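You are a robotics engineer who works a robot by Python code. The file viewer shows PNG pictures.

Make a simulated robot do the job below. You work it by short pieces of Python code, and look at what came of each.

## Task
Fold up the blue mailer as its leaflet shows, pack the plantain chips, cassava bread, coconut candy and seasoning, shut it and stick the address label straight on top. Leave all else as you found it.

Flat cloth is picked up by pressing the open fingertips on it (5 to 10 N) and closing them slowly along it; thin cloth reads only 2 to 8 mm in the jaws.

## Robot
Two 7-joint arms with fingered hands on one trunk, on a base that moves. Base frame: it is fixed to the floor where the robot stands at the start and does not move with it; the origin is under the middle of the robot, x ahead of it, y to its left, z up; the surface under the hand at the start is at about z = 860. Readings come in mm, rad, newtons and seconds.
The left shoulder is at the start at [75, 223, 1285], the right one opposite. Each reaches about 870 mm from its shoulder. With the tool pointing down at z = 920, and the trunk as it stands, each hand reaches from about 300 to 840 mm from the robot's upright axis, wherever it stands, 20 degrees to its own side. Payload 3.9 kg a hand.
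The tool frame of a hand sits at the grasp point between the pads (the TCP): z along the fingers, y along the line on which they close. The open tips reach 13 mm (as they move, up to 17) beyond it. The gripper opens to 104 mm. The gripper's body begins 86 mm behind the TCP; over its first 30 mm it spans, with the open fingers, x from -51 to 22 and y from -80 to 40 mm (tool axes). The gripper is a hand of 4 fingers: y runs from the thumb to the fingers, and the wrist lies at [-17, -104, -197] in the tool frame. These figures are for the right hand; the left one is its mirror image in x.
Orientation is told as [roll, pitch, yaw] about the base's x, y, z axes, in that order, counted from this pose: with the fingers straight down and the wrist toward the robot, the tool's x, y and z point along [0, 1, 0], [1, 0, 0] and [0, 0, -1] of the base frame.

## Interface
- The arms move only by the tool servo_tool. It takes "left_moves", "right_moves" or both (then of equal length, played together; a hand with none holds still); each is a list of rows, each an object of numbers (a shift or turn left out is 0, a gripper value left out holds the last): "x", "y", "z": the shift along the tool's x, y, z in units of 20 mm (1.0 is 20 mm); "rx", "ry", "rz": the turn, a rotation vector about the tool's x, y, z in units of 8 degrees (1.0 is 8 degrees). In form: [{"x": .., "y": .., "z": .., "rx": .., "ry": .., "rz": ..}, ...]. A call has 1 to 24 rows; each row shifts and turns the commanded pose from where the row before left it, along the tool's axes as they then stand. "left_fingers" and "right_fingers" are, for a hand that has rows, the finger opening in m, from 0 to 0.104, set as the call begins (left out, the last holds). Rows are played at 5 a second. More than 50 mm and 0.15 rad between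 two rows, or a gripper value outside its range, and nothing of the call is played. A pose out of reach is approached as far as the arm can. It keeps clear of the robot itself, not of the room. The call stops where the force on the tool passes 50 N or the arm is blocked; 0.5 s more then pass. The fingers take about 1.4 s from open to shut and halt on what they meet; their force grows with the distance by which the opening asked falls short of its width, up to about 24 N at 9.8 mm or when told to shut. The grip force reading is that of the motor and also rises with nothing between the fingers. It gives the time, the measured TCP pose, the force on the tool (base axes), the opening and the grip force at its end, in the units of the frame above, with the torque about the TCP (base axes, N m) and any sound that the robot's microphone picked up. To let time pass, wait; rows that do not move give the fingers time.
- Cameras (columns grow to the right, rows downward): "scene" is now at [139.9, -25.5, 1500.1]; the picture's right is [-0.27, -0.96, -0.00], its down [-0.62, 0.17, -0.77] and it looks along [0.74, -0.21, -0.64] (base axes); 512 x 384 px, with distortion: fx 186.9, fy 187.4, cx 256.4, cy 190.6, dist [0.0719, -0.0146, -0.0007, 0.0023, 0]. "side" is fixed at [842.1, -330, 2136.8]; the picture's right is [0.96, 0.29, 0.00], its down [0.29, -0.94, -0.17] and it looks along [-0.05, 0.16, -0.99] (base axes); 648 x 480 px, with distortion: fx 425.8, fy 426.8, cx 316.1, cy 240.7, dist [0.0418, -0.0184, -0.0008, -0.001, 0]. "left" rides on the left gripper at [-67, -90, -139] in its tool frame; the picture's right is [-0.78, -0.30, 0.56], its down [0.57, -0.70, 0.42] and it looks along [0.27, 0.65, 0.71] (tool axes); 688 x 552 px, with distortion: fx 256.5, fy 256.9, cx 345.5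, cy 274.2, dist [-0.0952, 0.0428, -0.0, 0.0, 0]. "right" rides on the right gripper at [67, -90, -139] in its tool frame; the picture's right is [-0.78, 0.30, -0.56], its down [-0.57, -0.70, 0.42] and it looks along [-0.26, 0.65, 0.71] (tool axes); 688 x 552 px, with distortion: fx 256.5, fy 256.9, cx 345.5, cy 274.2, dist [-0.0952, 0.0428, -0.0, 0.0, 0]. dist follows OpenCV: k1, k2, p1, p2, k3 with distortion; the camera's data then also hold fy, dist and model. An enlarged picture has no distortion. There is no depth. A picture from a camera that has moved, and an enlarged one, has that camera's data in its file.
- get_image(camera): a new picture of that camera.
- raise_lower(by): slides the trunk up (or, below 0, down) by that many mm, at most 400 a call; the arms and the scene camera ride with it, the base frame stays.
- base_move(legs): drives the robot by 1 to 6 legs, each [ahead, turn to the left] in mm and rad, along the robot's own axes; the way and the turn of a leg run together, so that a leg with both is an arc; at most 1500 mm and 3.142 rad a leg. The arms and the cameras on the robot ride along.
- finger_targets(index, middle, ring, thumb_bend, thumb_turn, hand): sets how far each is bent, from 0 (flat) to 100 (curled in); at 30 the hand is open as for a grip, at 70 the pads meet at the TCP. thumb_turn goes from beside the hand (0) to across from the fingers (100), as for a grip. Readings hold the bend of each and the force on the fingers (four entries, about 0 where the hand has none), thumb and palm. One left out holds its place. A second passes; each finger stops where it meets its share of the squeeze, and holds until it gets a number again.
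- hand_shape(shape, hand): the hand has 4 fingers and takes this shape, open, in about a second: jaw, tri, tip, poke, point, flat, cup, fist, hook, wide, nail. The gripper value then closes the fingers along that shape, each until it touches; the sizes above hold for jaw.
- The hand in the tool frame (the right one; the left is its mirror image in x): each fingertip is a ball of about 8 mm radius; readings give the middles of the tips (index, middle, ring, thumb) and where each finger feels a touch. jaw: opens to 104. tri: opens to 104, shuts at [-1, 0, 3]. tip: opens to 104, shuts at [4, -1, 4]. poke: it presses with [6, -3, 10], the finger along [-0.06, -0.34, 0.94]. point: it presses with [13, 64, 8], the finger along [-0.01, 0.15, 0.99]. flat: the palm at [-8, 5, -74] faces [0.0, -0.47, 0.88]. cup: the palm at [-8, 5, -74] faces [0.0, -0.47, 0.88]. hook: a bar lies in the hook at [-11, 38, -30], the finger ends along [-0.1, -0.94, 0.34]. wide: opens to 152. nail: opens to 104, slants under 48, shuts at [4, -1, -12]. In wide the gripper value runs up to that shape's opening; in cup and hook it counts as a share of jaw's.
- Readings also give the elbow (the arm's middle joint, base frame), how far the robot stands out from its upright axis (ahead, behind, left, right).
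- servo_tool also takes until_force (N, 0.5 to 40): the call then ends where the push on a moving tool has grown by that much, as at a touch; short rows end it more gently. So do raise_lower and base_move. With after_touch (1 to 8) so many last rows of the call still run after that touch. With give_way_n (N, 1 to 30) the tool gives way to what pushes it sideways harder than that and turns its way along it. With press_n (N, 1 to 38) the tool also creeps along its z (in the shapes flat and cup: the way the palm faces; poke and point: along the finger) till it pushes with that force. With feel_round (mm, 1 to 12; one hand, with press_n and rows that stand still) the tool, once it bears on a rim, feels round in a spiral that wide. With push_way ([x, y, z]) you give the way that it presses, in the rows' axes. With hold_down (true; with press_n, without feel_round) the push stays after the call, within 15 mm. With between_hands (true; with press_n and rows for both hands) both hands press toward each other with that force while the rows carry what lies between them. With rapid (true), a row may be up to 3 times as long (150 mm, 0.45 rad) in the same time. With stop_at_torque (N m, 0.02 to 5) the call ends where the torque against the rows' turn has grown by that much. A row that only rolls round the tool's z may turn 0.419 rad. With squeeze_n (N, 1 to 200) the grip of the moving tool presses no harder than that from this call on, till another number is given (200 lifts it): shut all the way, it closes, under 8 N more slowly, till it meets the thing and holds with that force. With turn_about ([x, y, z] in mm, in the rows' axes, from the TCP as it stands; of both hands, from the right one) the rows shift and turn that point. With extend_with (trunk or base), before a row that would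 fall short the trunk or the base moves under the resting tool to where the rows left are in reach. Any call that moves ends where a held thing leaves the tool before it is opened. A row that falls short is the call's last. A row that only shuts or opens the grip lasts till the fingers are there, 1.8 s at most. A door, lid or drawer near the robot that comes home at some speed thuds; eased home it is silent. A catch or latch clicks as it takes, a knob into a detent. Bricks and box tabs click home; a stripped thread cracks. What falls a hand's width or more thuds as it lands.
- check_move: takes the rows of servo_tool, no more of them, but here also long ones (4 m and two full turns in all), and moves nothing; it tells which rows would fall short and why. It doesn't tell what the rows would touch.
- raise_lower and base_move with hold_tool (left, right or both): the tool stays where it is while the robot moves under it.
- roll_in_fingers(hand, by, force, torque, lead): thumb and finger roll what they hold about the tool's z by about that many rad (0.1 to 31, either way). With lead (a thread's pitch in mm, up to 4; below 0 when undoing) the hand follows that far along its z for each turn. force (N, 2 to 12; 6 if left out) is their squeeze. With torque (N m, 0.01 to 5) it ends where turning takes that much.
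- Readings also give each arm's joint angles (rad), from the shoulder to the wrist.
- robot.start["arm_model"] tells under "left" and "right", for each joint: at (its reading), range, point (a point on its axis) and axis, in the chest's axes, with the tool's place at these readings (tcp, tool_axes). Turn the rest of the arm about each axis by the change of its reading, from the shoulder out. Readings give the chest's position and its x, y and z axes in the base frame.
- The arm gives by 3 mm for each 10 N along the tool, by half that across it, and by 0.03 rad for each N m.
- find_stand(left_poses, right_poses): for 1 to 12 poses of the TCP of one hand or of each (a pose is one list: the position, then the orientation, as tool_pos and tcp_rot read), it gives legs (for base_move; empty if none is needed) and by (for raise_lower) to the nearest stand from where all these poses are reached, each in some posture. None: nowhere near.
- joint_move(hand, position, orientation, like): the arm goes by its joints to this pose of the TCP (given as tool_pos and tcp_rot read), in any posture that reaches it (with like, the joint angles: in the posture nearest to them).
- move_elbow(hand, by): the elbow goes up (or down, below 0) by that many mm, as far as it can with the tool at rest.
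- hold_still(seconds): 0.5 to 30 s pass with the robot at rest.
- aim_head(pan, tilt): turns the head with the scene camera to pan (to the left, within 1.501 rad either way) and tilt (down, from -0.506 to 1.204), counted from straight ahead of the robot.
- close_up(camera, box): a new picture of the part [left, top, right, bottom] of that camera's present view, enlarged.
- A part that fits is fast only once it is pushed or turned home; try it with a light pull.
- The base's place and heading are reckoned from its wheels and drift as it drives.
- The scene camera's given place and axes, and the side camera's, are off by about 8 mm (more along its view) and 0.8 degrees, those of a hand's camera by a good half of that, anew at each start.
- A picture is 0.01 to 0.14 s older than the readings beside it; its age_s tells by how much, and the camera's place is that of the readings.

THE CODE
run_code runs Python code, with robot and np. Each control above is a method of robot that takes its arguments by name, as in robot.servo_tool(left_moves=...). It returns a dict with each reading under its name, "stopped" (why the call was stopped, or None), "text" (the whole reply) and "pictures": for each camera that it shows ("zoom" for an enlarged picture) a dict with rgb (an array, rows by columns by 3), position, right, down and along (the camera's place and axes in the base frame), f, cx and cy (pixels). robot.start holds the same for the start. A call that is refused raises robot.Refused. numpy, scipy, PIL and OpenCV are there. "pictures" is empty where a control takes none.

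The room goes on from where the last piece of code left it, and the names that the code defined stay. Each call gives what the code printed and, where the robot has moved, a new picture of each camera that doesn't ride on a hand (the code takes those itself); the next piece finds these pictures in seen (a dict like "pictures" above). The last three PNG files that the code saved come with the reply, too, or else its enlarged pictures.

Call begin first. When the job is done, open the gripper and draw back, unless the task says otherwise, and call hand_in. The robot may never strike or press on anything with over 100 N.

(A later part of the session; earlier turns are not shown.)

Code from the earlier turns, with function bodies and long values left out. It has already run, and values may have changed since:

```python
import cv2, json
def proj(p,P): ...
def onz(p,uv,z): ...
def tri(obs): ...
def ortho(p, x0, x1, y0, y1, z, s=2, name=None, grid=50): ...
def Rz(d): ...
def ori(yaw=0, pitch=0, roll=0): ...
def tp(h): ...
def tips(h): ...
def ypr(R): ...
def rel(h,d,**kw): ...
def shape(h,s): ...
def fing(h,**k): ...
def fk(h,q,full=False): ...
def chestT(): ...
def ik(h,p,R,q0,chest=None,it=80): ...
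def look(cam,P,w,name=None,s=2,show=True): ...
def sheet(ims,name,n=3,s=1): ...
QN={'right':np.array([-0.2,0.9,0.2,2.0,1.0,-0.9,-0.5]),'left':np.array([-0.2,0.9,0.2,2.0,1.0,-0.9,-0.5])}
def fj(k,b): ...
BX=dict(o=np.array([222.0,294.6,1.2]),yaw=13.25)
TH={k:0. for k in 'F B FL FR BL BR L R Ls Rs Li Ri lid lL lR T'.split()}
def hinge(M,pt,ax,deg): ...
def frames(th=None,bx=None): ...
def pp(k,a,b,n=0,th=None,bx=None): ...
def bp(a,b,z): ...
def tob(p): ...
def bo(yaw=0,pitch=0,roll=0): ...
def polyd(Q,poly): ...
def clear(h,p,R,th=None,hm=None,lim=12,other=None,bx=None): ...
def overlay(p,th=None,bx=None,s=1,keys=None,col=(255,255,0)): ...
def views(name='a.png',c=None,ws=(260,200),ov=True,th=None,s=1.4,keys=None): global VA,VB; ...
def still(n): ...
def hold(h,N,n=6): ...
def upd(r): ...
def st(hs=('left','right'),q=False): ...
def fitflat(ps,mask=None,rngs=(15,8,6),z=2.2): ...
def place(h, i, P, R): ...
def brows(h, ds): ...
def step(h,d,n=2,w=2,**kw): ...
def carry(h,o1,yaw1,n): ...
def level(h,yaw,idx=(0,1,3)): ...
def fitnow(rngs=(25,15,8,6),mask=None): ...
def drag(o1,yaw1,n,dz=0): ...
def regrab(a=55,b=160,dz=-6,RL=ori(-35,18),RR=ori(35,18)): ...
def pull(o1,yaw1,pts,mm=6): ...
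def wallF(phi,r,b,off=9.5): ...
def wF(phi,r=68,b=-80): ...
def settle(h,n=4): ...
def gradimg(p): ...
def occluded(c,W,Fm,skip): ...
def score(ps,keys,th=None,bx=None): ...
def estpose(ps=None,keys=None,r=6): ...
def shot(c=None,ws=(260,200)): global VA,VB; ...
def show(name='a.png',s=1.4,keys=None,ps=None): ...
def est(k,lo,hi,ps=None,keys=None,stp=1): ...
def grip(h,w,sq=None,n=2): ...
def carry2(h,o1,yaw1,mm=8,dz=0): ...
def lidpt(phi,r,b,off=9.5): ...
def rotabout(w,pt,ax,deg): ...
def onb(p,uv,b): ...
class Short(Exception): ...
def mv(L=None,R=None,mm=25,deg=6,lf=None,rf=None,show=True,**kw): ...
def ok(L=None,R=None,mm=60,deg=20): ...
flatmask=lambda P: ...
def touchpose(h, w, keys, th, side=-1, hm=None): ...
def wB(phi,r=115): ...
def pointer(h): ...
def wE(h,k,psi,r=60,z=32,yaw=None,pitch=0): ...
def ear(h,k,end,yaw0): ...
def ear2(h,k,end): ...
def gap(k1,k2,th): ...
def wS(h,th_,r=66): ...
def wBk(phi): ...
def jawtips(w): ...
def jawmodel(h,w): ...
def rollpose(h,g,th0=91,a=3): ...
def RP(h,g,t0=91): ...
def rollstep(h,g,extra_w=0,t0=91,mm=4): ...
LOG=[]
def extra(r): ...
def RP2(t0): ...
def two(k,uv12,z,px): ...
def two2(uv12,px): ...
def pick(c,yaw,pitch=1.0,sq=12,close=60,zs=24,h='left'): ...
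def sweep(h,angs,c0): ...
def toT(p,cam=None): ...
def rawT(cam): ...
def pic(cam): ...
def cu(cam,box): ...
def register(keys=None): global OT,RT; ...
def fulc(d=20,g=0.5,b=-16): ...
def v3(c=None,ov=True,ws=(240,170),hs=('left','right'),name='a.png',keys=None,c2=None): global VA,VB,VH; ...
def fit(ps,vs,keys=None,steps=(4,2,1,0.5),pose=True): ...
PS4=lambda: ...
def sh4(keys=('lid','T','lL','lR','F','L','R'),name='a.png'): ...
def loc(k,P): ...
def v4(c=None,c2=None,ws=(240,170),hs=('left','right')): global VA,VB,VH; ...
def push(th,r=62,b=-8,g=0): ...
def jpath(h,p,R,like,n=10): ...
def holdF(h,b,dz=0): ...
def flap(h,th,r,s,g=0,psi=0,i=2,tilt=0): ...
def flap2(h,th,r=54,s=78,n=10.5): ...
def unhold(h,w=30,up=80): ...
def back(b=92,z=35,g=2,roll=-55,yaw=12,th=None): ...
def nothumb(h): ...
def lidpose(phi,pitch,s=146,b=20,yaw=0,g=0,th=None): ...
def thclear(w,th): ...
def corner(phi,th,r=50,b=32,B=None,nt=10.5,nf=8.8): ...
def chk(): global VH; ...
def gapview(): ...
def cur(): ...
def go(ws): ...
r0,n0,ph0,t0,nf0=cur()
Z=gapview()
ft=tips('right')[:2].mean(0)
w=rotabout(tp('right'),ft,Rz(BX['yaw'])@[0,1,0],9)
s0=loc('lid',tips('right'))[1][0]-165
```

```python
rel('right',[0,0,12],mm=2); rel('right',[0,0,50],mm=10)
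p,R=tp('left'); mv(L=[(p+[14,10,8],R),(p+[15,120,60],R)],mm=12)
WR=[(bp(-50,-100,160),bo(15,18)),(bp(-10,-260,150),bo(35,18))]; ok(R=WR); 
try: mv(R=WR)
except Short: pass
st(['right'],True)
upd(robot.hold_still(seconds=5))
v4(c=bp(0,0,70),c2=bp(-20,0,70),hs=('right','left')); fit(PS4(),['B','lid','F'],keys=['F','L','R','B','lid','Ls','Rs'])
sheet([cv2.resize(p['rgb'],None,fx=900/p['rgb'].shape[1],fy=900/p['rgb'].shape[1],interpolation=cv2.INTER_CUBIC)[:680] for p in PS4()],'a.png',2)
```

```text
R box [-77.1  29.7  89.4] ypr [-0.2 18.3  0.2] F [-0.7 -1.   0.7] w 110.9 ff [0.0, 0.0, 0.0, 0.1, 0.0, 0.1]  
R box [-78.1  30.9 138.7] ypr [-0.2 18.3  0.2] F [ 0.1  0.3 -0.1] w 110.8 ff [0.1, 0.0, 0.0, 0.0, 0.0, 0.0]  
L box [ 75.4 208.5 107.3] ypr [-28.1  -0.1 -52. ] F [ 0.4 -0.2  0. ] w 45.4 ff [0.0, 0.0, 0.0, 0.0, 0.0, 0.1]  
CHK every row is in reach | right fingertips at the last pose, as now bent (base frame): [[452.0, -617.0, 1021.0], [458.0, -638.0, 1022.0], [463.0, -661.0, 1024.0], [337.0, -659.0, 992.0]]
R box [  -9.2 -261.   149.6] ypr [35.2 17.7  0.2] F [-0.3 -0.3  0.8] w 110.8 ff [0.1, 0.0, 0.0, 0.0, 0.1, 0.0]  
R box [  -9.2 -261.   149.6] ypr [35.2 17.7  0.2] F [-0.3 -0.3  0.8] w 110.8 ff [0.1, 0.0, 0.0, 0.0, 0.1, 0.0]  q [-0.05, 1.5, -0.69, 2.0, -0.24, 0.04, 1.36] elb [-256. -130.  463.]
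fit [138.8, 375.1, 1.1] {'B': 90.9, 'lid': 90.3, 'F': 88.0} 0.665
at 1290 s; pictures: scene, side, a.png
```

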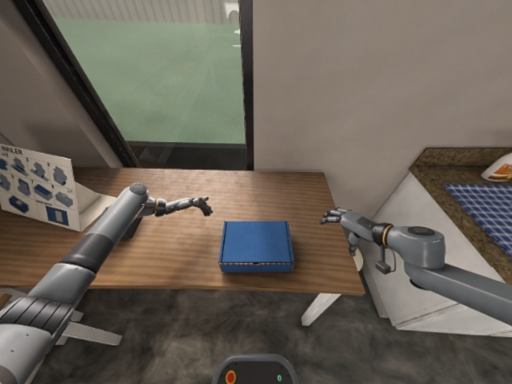

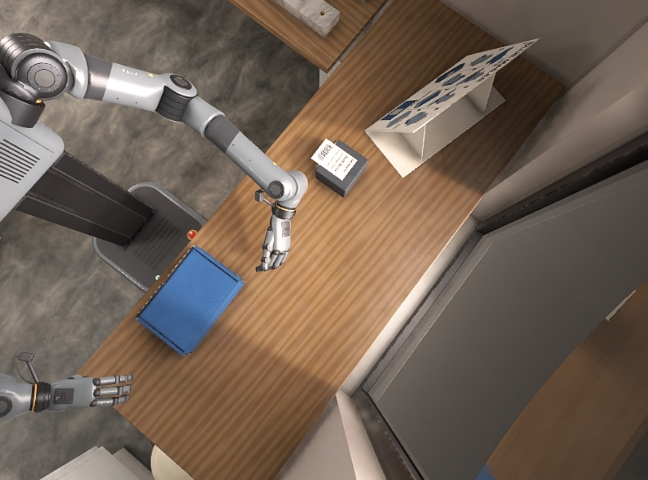

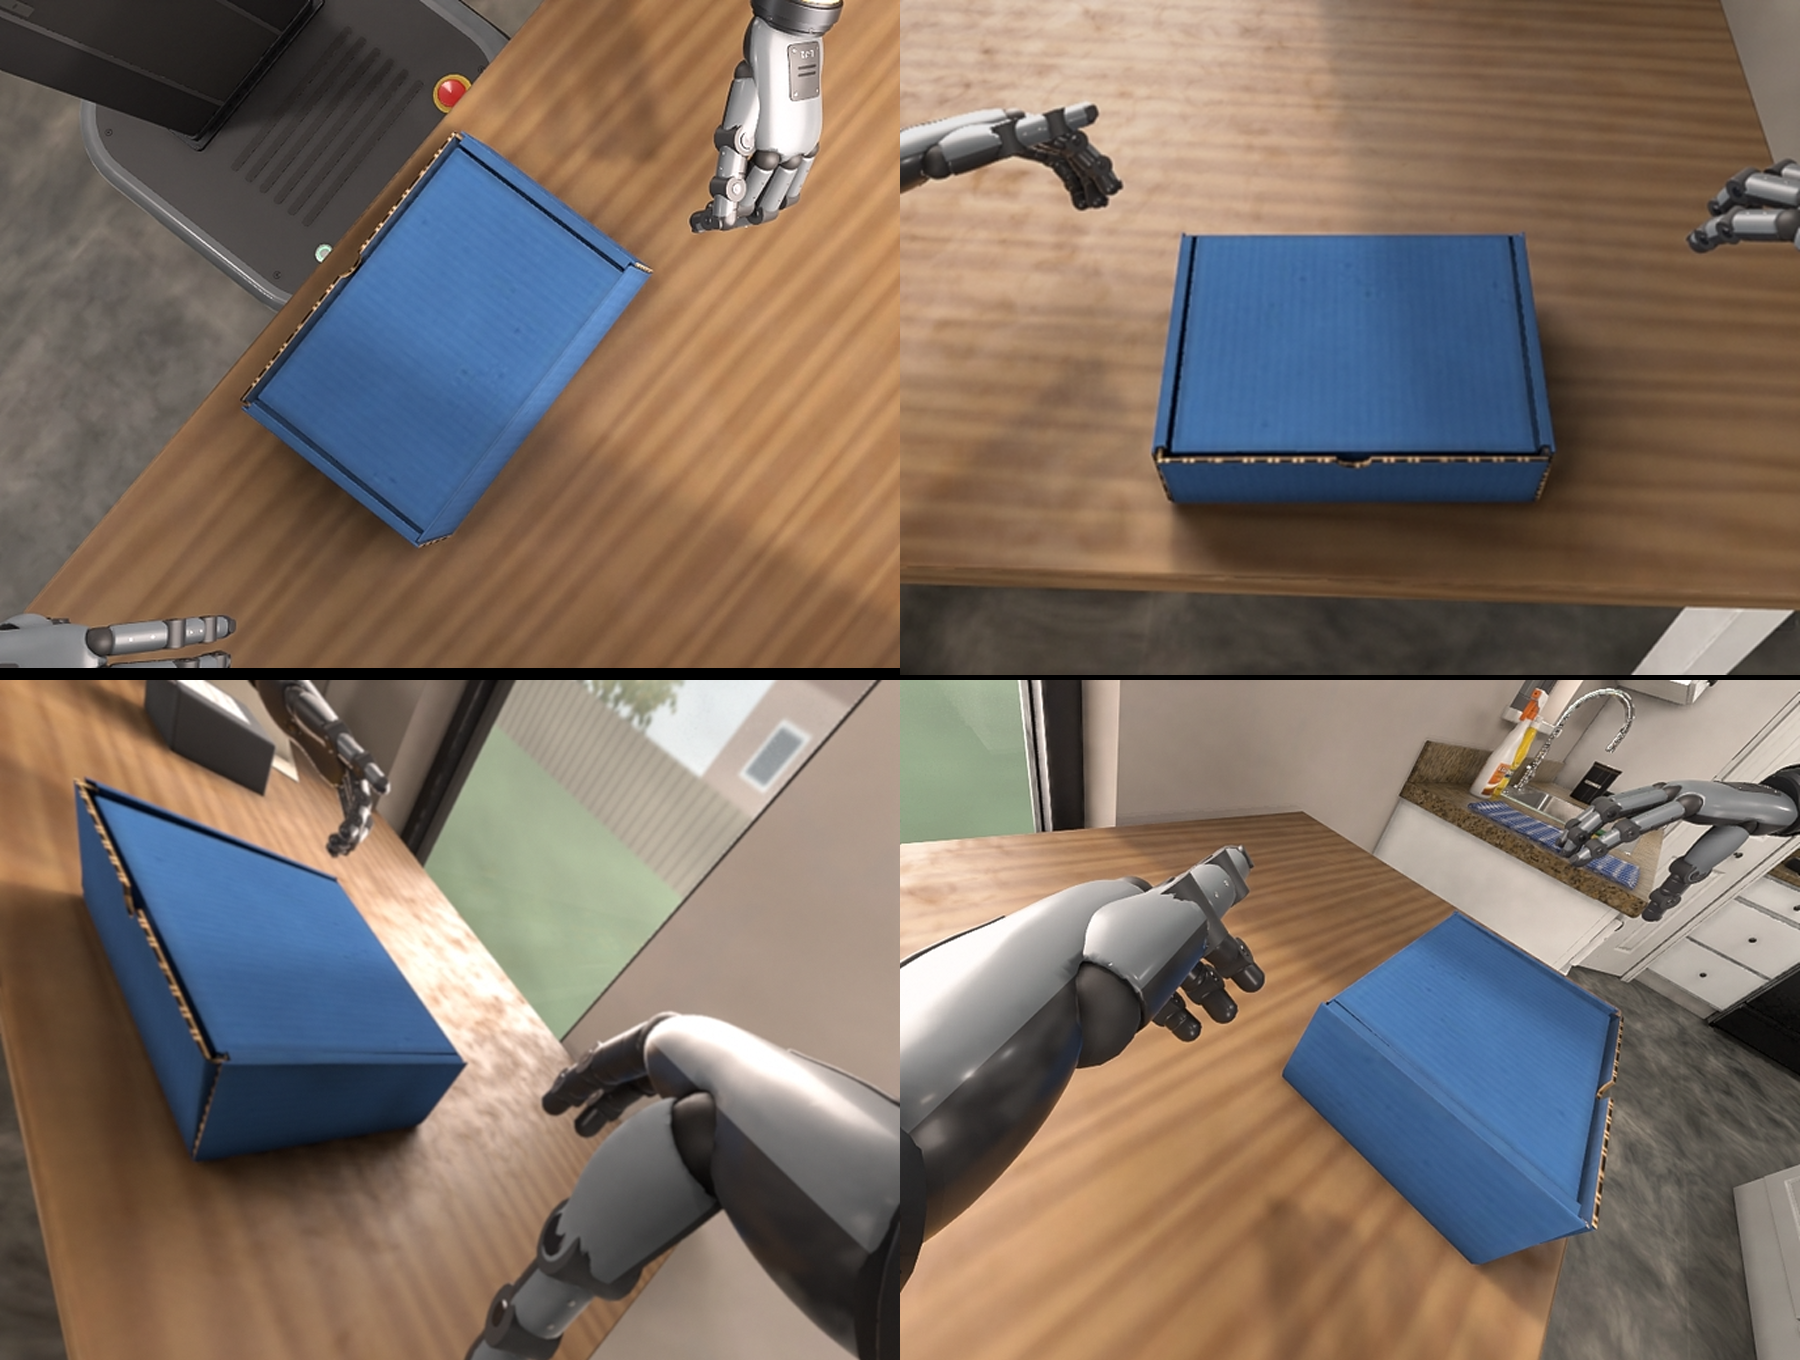

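```python
r=upd(robot.raise_lower(by=-70,hold_tool='both')); extra(r); print(chestT()[0])
for pt in (50,60,70):
    q,e1,e2,m=ik('left',[160,944,74],ori(1.2,pt),QN['left']); P,Q,pts,ax=fk('left',q,True); c,C=chestT(); print(pt,q.round(2).tolist(),round(e1,1),round(m,2),(c+C@pts[3]).round(),(c+C@pts[5]).round())
W=[(np.array([150,660,170.]),ori(-15,20,-25)),(np.array([90,800,150.]),ori(0,45)),(np.array([70,900,110.]),ori(1.2,58))]
ok(L=W); mv(L=W,mm=20); shape('left','jaw'); grip('left',40); st(['left'],True)
z1=look('left',[190,944,70],330,'a.png',2)
upd(robot.aim_head(pan=0.8,tilt=0.6)); z2=look('scene',[190,944,60],85,'b.png',2.5)
```

```text
[-351.3  376.4  437.3]
50 [-0.11, 0.29, 0.74, 1.58, 1.64, -0.75, -1.33] 0.0 0.69 [-298.  701.  165.] [-58. 956. 120.]
60 [0.03, 0.17, 0.97, 1.46, 1.76, -0.96, -1.6] 0.0 0.57 [-259.  673.  157.] [-63. 956.  82.]
70 [0.17, 0.13, 1.18, 1.29, 1.83, -1.17, -1.8] 0.0 0.53 [-222.  665.  161.] [-61. 956.  43.]
CHK every row is in reach | left fingertips at the last pose, as now bent (base frame): [[643.0, 99.0, 1003.0], [649.0, 120.0, 999.0], [652.0, 142.0, 1001.0], [600.0, 82.0, 1042.0]]
L box [-59.1 526.5 109.9] ypr [-0.3 58.1  0.2] F [-0.3  0.3  0.6] w 45.6 ff [0.0, 0.0, 0.0, 0.1, 0.0, 0.0]  
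L box [-58.7 526.6 109.8] ypr [-0.2 58.   0.1] F [ 0.1 -0.3 -0.7] w 40.2 ff [0.1, 0.1, 0.0, 0.0, 0.1, 0.0]  
L box [-58.7 526.6 109.8] ypr [-0.2 58.   0.1] F [ 0.1 -0.3 -0.7] w 40.2 ff [0.1, 0.1, 0.0, 0.0, 0.1, 0.0]  q [-0.74, 0.96, 0.02, 1.84, 0.9, 0.62, 0.0] elb [-435.  821.  317.]
at 1302 s; pictures: scene, side, a.png, b.png
```

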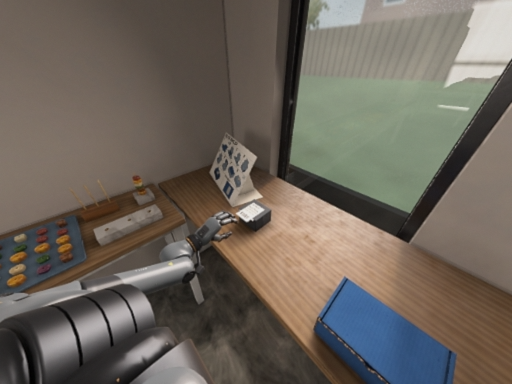

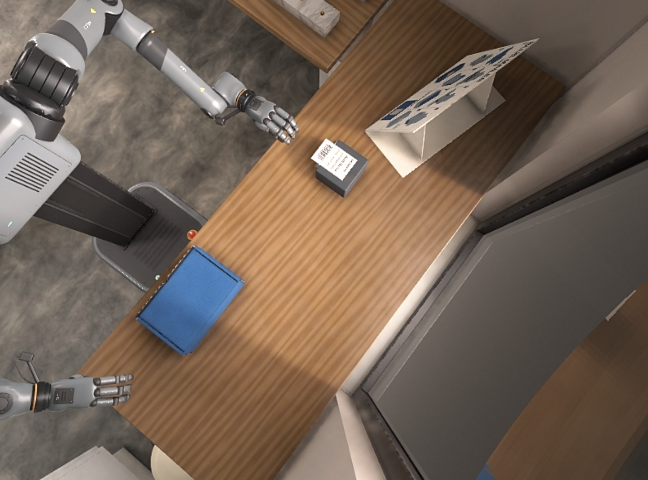

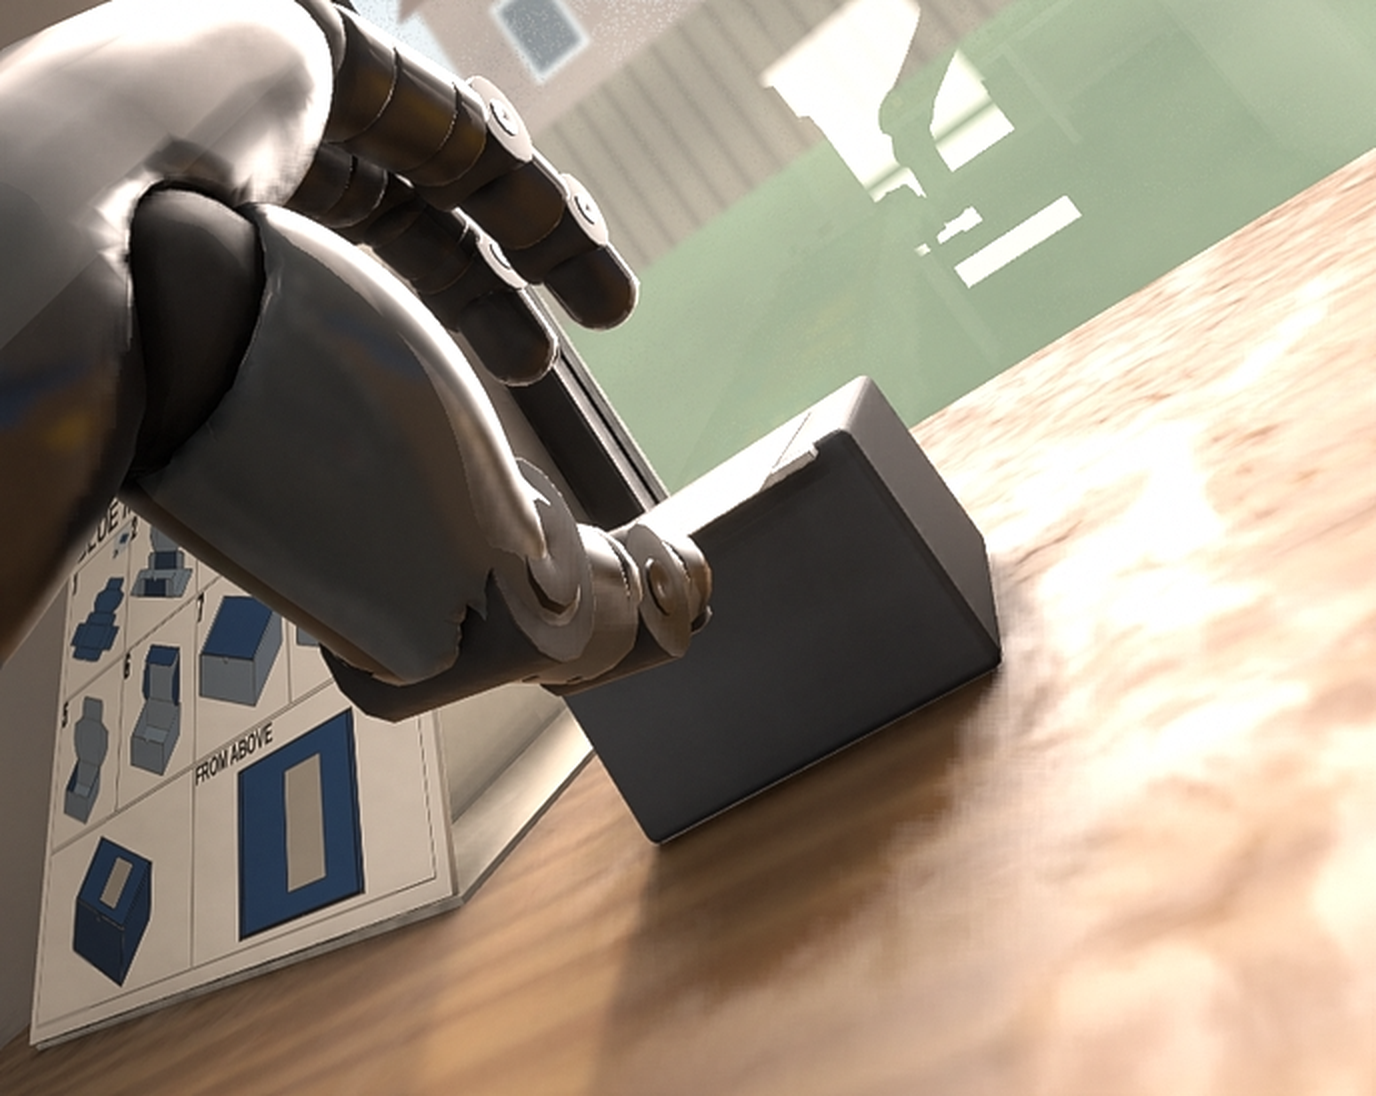

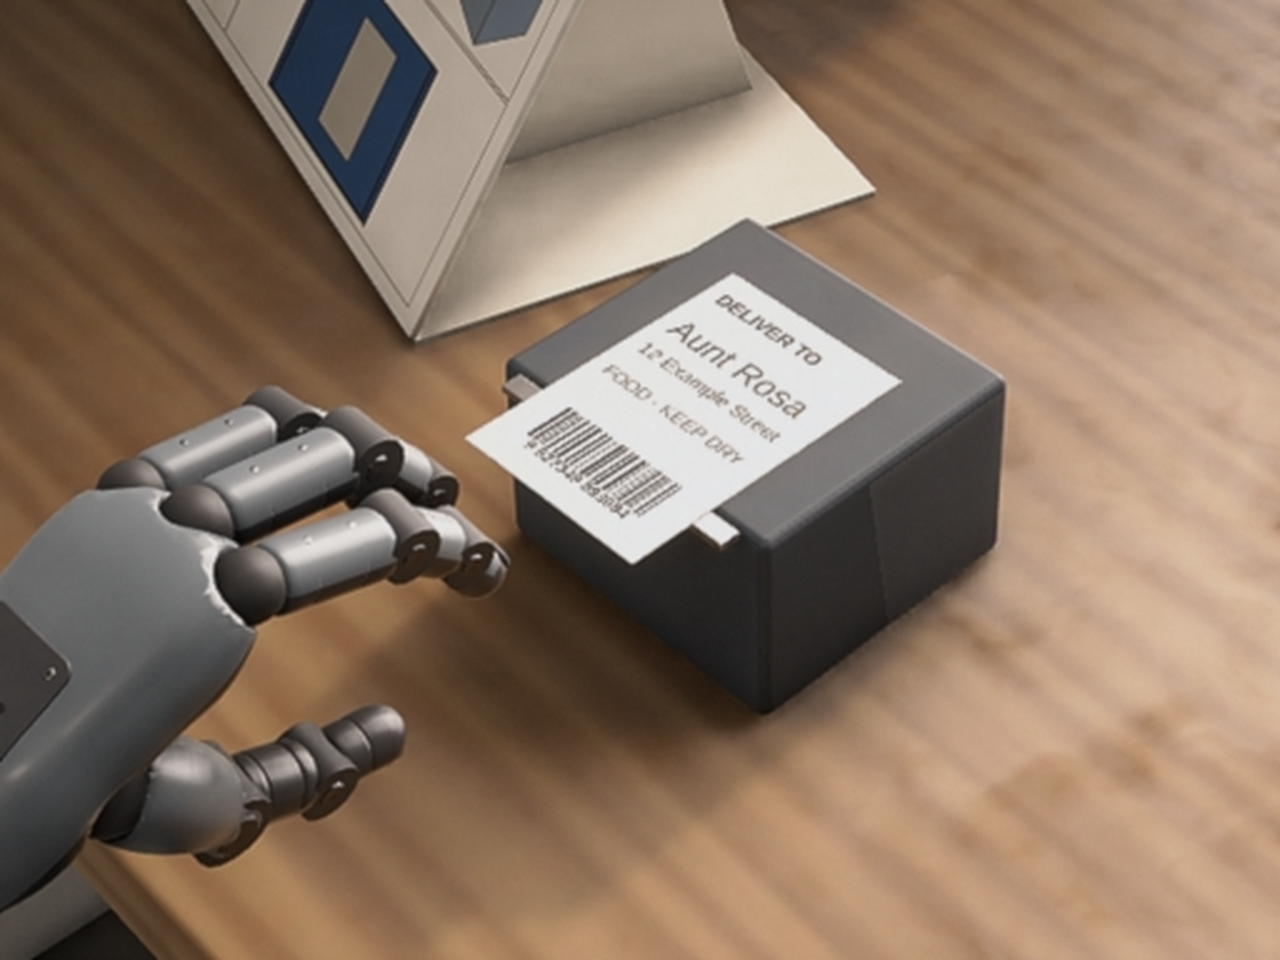

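```python
zs=look('side',[200,944,74],110)
sheet([ortho(zs,130,290,870,1020,74,s=5,grid=10),ortho(z2,130,290,870,1020,74,s=5,grid=10)],'a.png',2)
for nm,uv,px in (('nearR',(151,905),(633,566)),('nearL',(149,981),(465,439)),('farR',(264.5,908),(902,381)),('farL',(263,984),(733,273))):
    print(nm,tri([(zs,proj(zs,np.r_[uv,74])),(z2,np.array(px)/2.5)]))
print('left cam',onz(z1,[np.array((810,412))/2,np.array((761,487))/2],74).round(1).tolist(),z1['position'].round(1))
print([proj(z1,[151,905,z]).round(1)*2 for z in (72,74,76)],[proj(z1,[264.5,908,z]).round(1)*2 for z in (72,74,76)])
```

```text
nearR (array([152.4, 903. ,  79. ]), [1.2, 0.8])
nearL (array([150.5, 978.6,  79.9]), [0.8, 0.5])
farR (array([265.6, 905.7,  80.3]), [1.0, 0.6])
farL (array([264. , 981.5,  80.3]), [0.5, 0.3])
left cam [[260.6, 908.1, 74.0], [152.8, 905.2, 74.0]] [-96.1 829.  103.7]
[array([765.2, 495.4]), array([760.6, 488.4]), array([755.8, 481.4])] [array([815. , 414.6]), array([811.8, 409.8]), array([808.4, 405. ])]
at 1302 s; pictures: a.png
```

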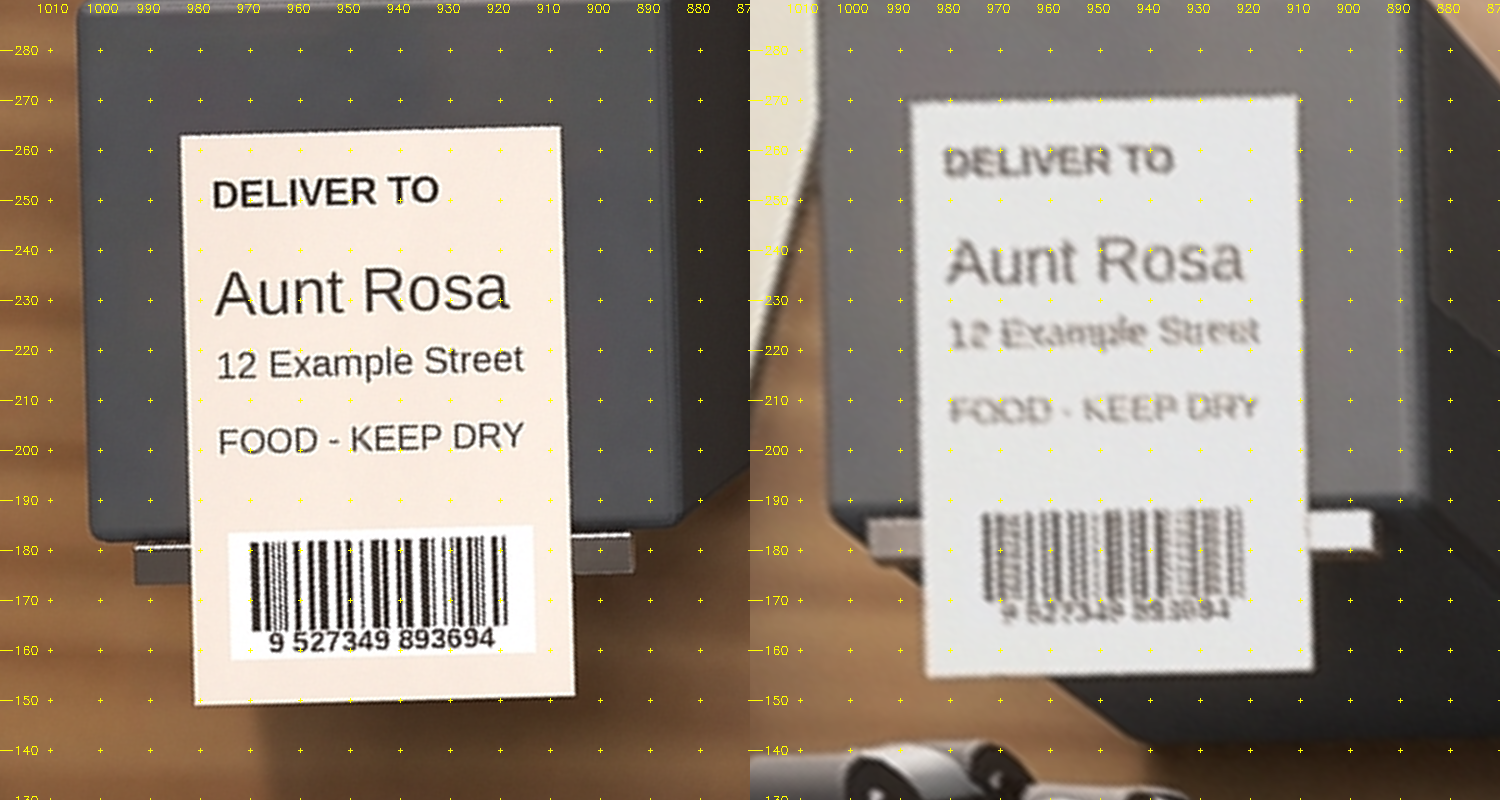

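```python
mv(L=(np.array([120,930,170.]),ori(1.2,35)))
z3=look('left',[190,944,74],330)
sheet([ortho(z3,130,290,870,1020,74,s=5,grid=10),cv2.resize(z3['rgb'],None,fx=1.3,fy=1.3)],'a.png',2)
```

```text
L box [ -8.2 554.1 170.7] ypr [ 0.1 34.8  0.2] F [ 0.2 -0.5  0. ] w 40.6 ff [0.0, 0.0, 0.0, 0.0, 0.0, 0.0]
at 1303 s; pictures: scene, side, a.png
```

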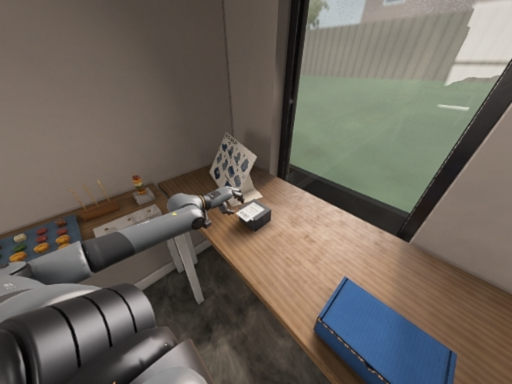

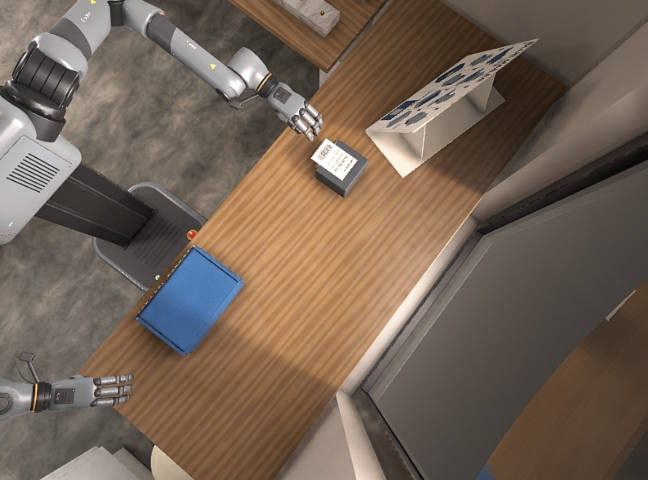

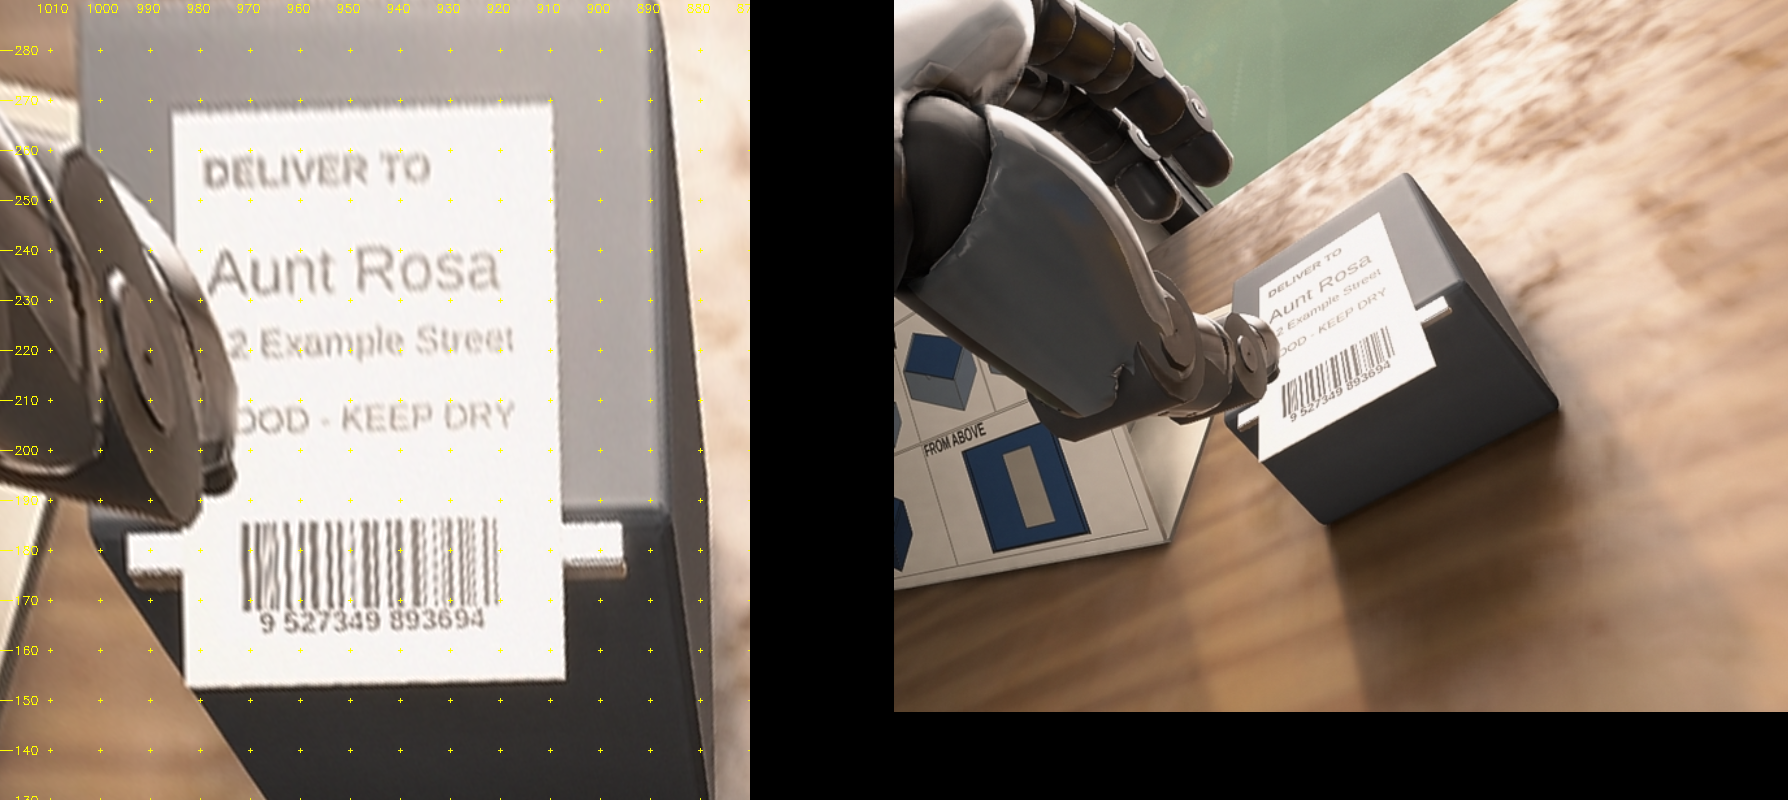

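```python
RL=ori(1.2,65); PL=np.array([167,945-3,74.5])-RL@[0,0,3.3]
print(clear('left',PL,RL,hm=jawmodel('left',26),lim=40))
W=[(PL+[-70,0,45],ori(1.2,55)),(PL+[-40,0,0],RL)]
ok(L=W+[(PL,RL)])
mv(L=W,lf=26,mm=14); settle('left'); st(['left'],True); print(tips('left').round(1).tolist())
mv(L=(PL,RL),mm=5,until_force=3); print(tips('left').round(1).tolist())
za=look('left',[170,944,74],260); zb=look('scene',[150,944,60],85); zc=look('side',[150,944,74],110)
sheet([cv2.resize(p['rgb'],None,fx=900/p['rgb'].shape[1],fy=900/p['rgb'].shape[1],interpolation=cv2.INTER_CUBIC)[:700] for p in (za,zb,zc)],'a.png',2)
```

```text
table:cam 30
CHK every row is in reach | left fingertips at the last pose, as now bent (base frame): [[738.0, 111.0, 959.0], [745.0, 129.0, 959.0], [749.0, 150.0, 961.0], [717.0, 127.0, 908.0]]
L box [ -4.2 565.8  74.7] ypr [-0.1 65.1  0.1] F [ 0.9 -0.2 -0.4] w 23.8 ff [0.1, 0.1, 0.0, 0.0, 0.0, 0.0]  
L box [ -4.2 565.8  74.6] ypr [-0.1 65.1  0.1] F [ 0.1  0.  -0.6] w 23.8 ff [0.0, 0.0, 0.0, 0.1, 0.0, 0.0]  q [-0.37, 1.0, -0.27, 1.42, 0.92, 0.88, 0.1] elb [-349.  839.  281.]
[[136.2, 930.9, 91.8], [135.6, 952.1, 91.1], [132.8, 972.5, 93.8], [115.9, 941.8, 53.5]]
L box [ 36.5 568.5  76.5] ypr [-0.1 65.3  0.2] F [-0.9 -0.5 -0.1] w 23.8 ff [0.0, 0.0, 0.0, 0.1, 0.1, 0.1]  
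[[176.8, 934.4, 93.7], [176.2, 955.6, 93.0], [173.2, 975.9, 95.8], [156.5, 945.2, 55.4]]
at 1309 s; pictures: scene, side, a.png
```

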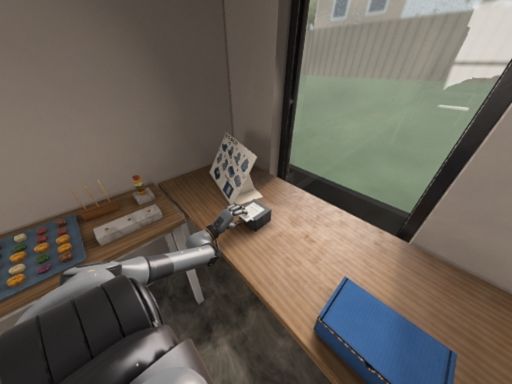

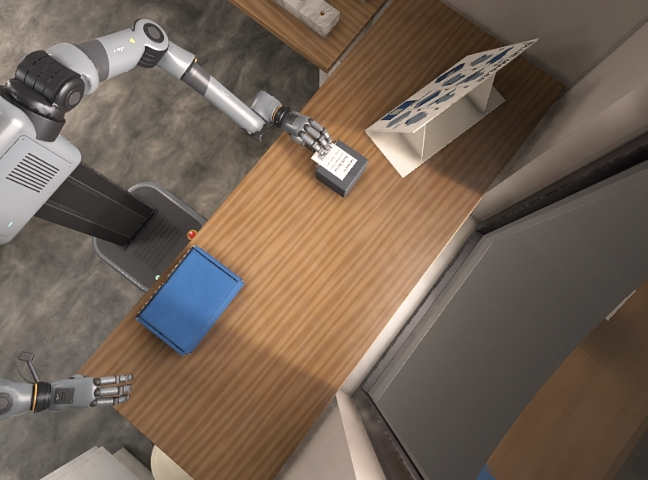

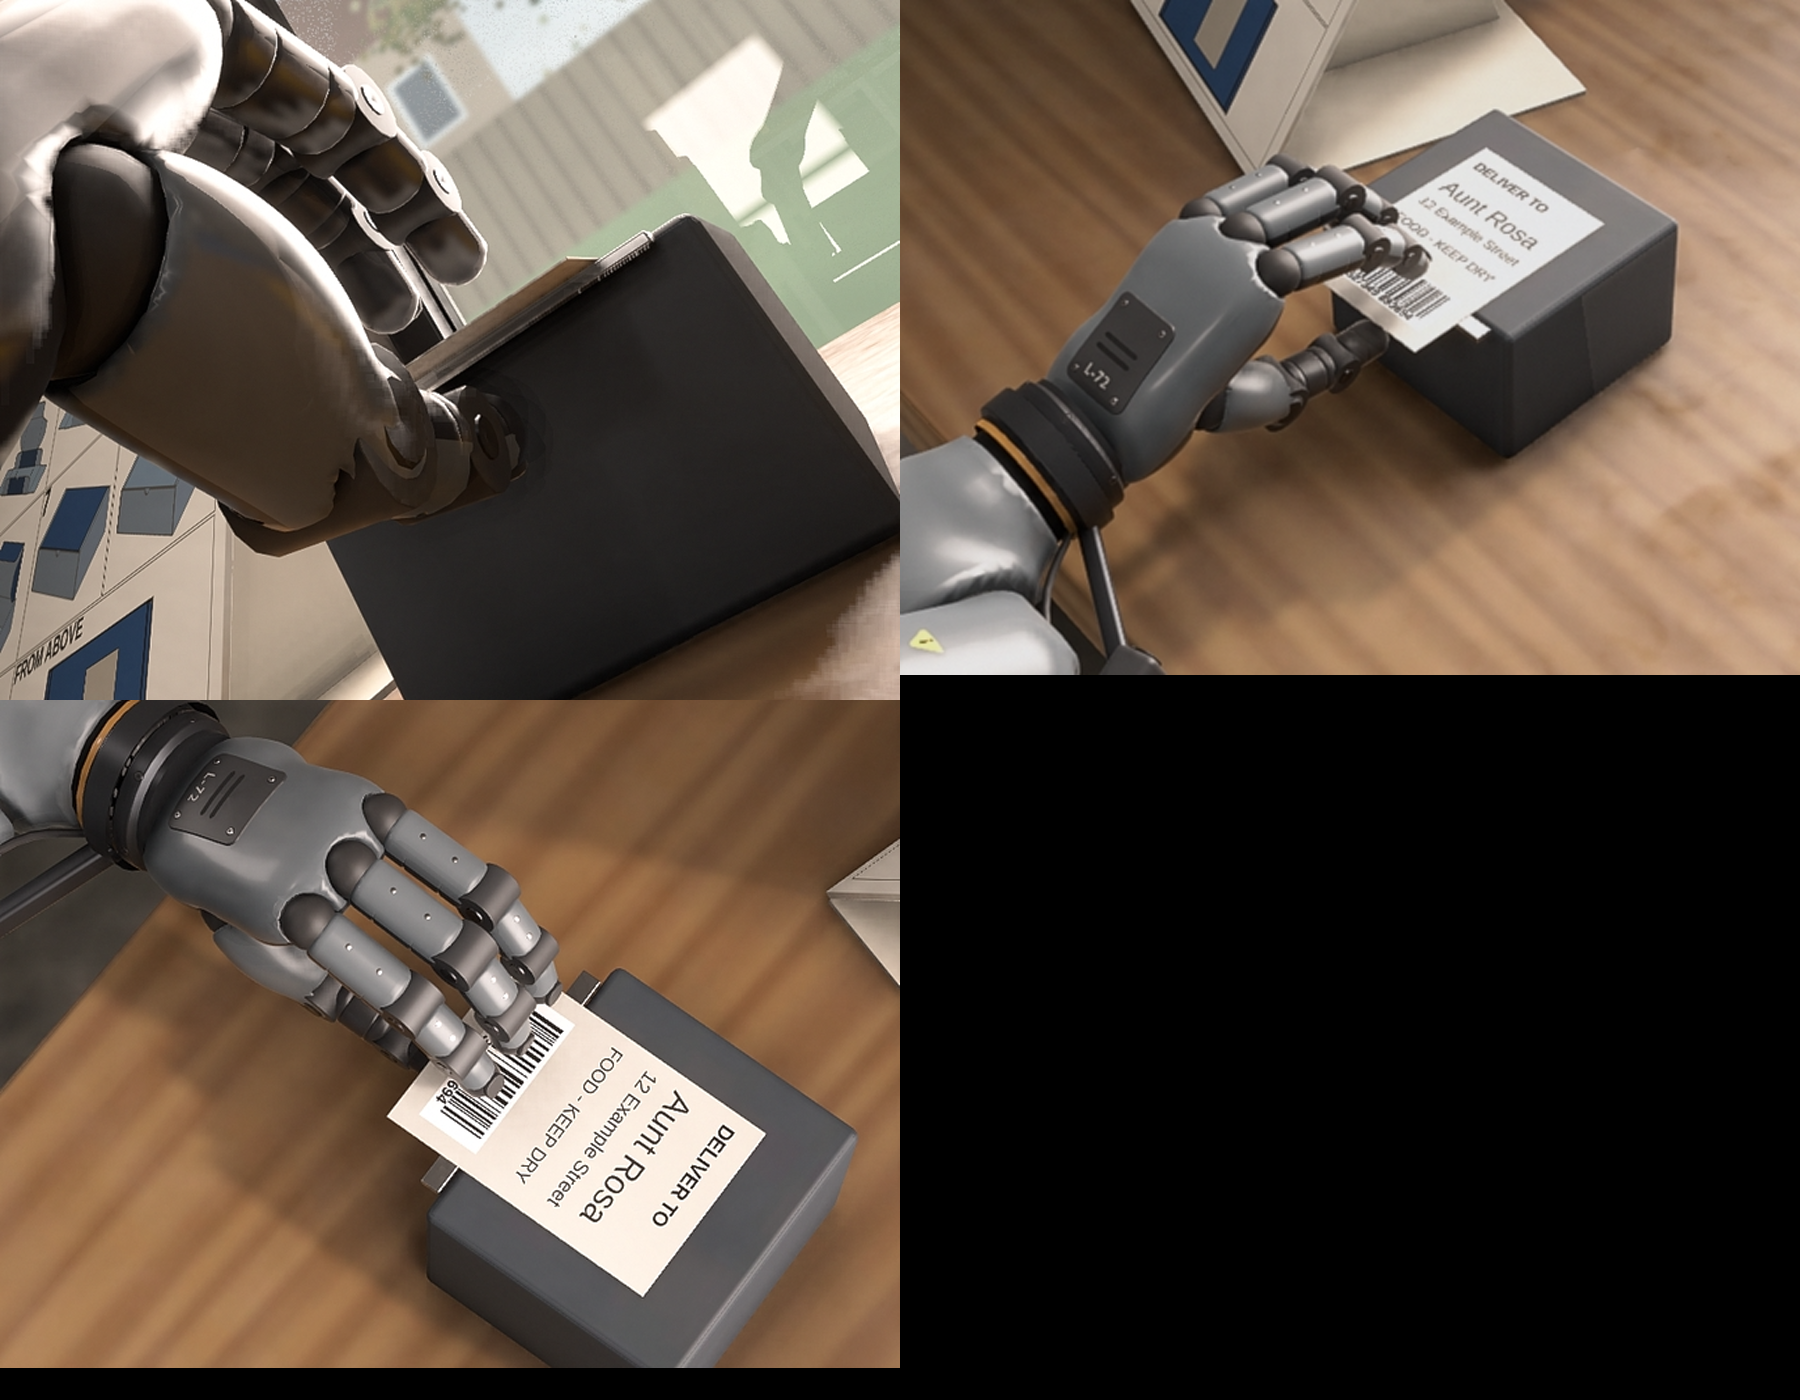

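```python
rel('left',[2,-2.5,0],mm=3)
grip('left',8,sq=10); print(tips('left').round(1).tolist())
grip('left',0,sq=10); print(tips('left').round(1).tolist())
def lab3(P,name='a.png'):
    global LZ
    LZ=[look('left',P,330),look('scene',P,85),look('side',P,110)]
    sheet([cv2.resize(p['rgb'],None,fx=900/p['rgb'].shape[1],fy=900/p['rgb'].shape[1],interpolation=cv2.INTER_CUBIC)[:700] for p in LZ],name,2)
lab3([180,944,74])
```

```text
L box [ 37.5 565.3  77.6] ypr [-0.1 65.3  0.1] F [-0.4 -0.6  0.2] w 23.8 ff [0.0, 0.0, 0.0, 0.0, 0.1, 0.0]  
L box [ 37.6 565.5  77.5] ypr [-0.1 65.1  0.1] F [-0.   0.1 -0.3] w 8.9 ff [0.1, 0.1, 0.1, 0.1, 0.1, 0.0]  
[[173.7, 933.6, 86.5], [173.4, 952.0, 86.7], [171.7, 972.5, 89.0], [162.5, 940.9, 63.7]]
L box [ 37.6 565.3  78.1] ypr [ 0.3 65.3 -0.3] F [-0.3 -0.3  2.2] w 0.0 ff [7.2, 1.6, 3.5, 0.0, 10.5, 0.0] touch [[-7.3, 0.6, 6.2], [10.6, 1.0, 5.7], [30.4, -0.5, 3.0], [-0.2, -4.5, -7.1]] 
[[170.9, 934.2, 81.7], [170.2, 951.9, 81.8], [166.6, 970.8, 81.8], [164.2, 941.4, 69.2]]
at 1314 s; pictures: scene, side, a.png
```

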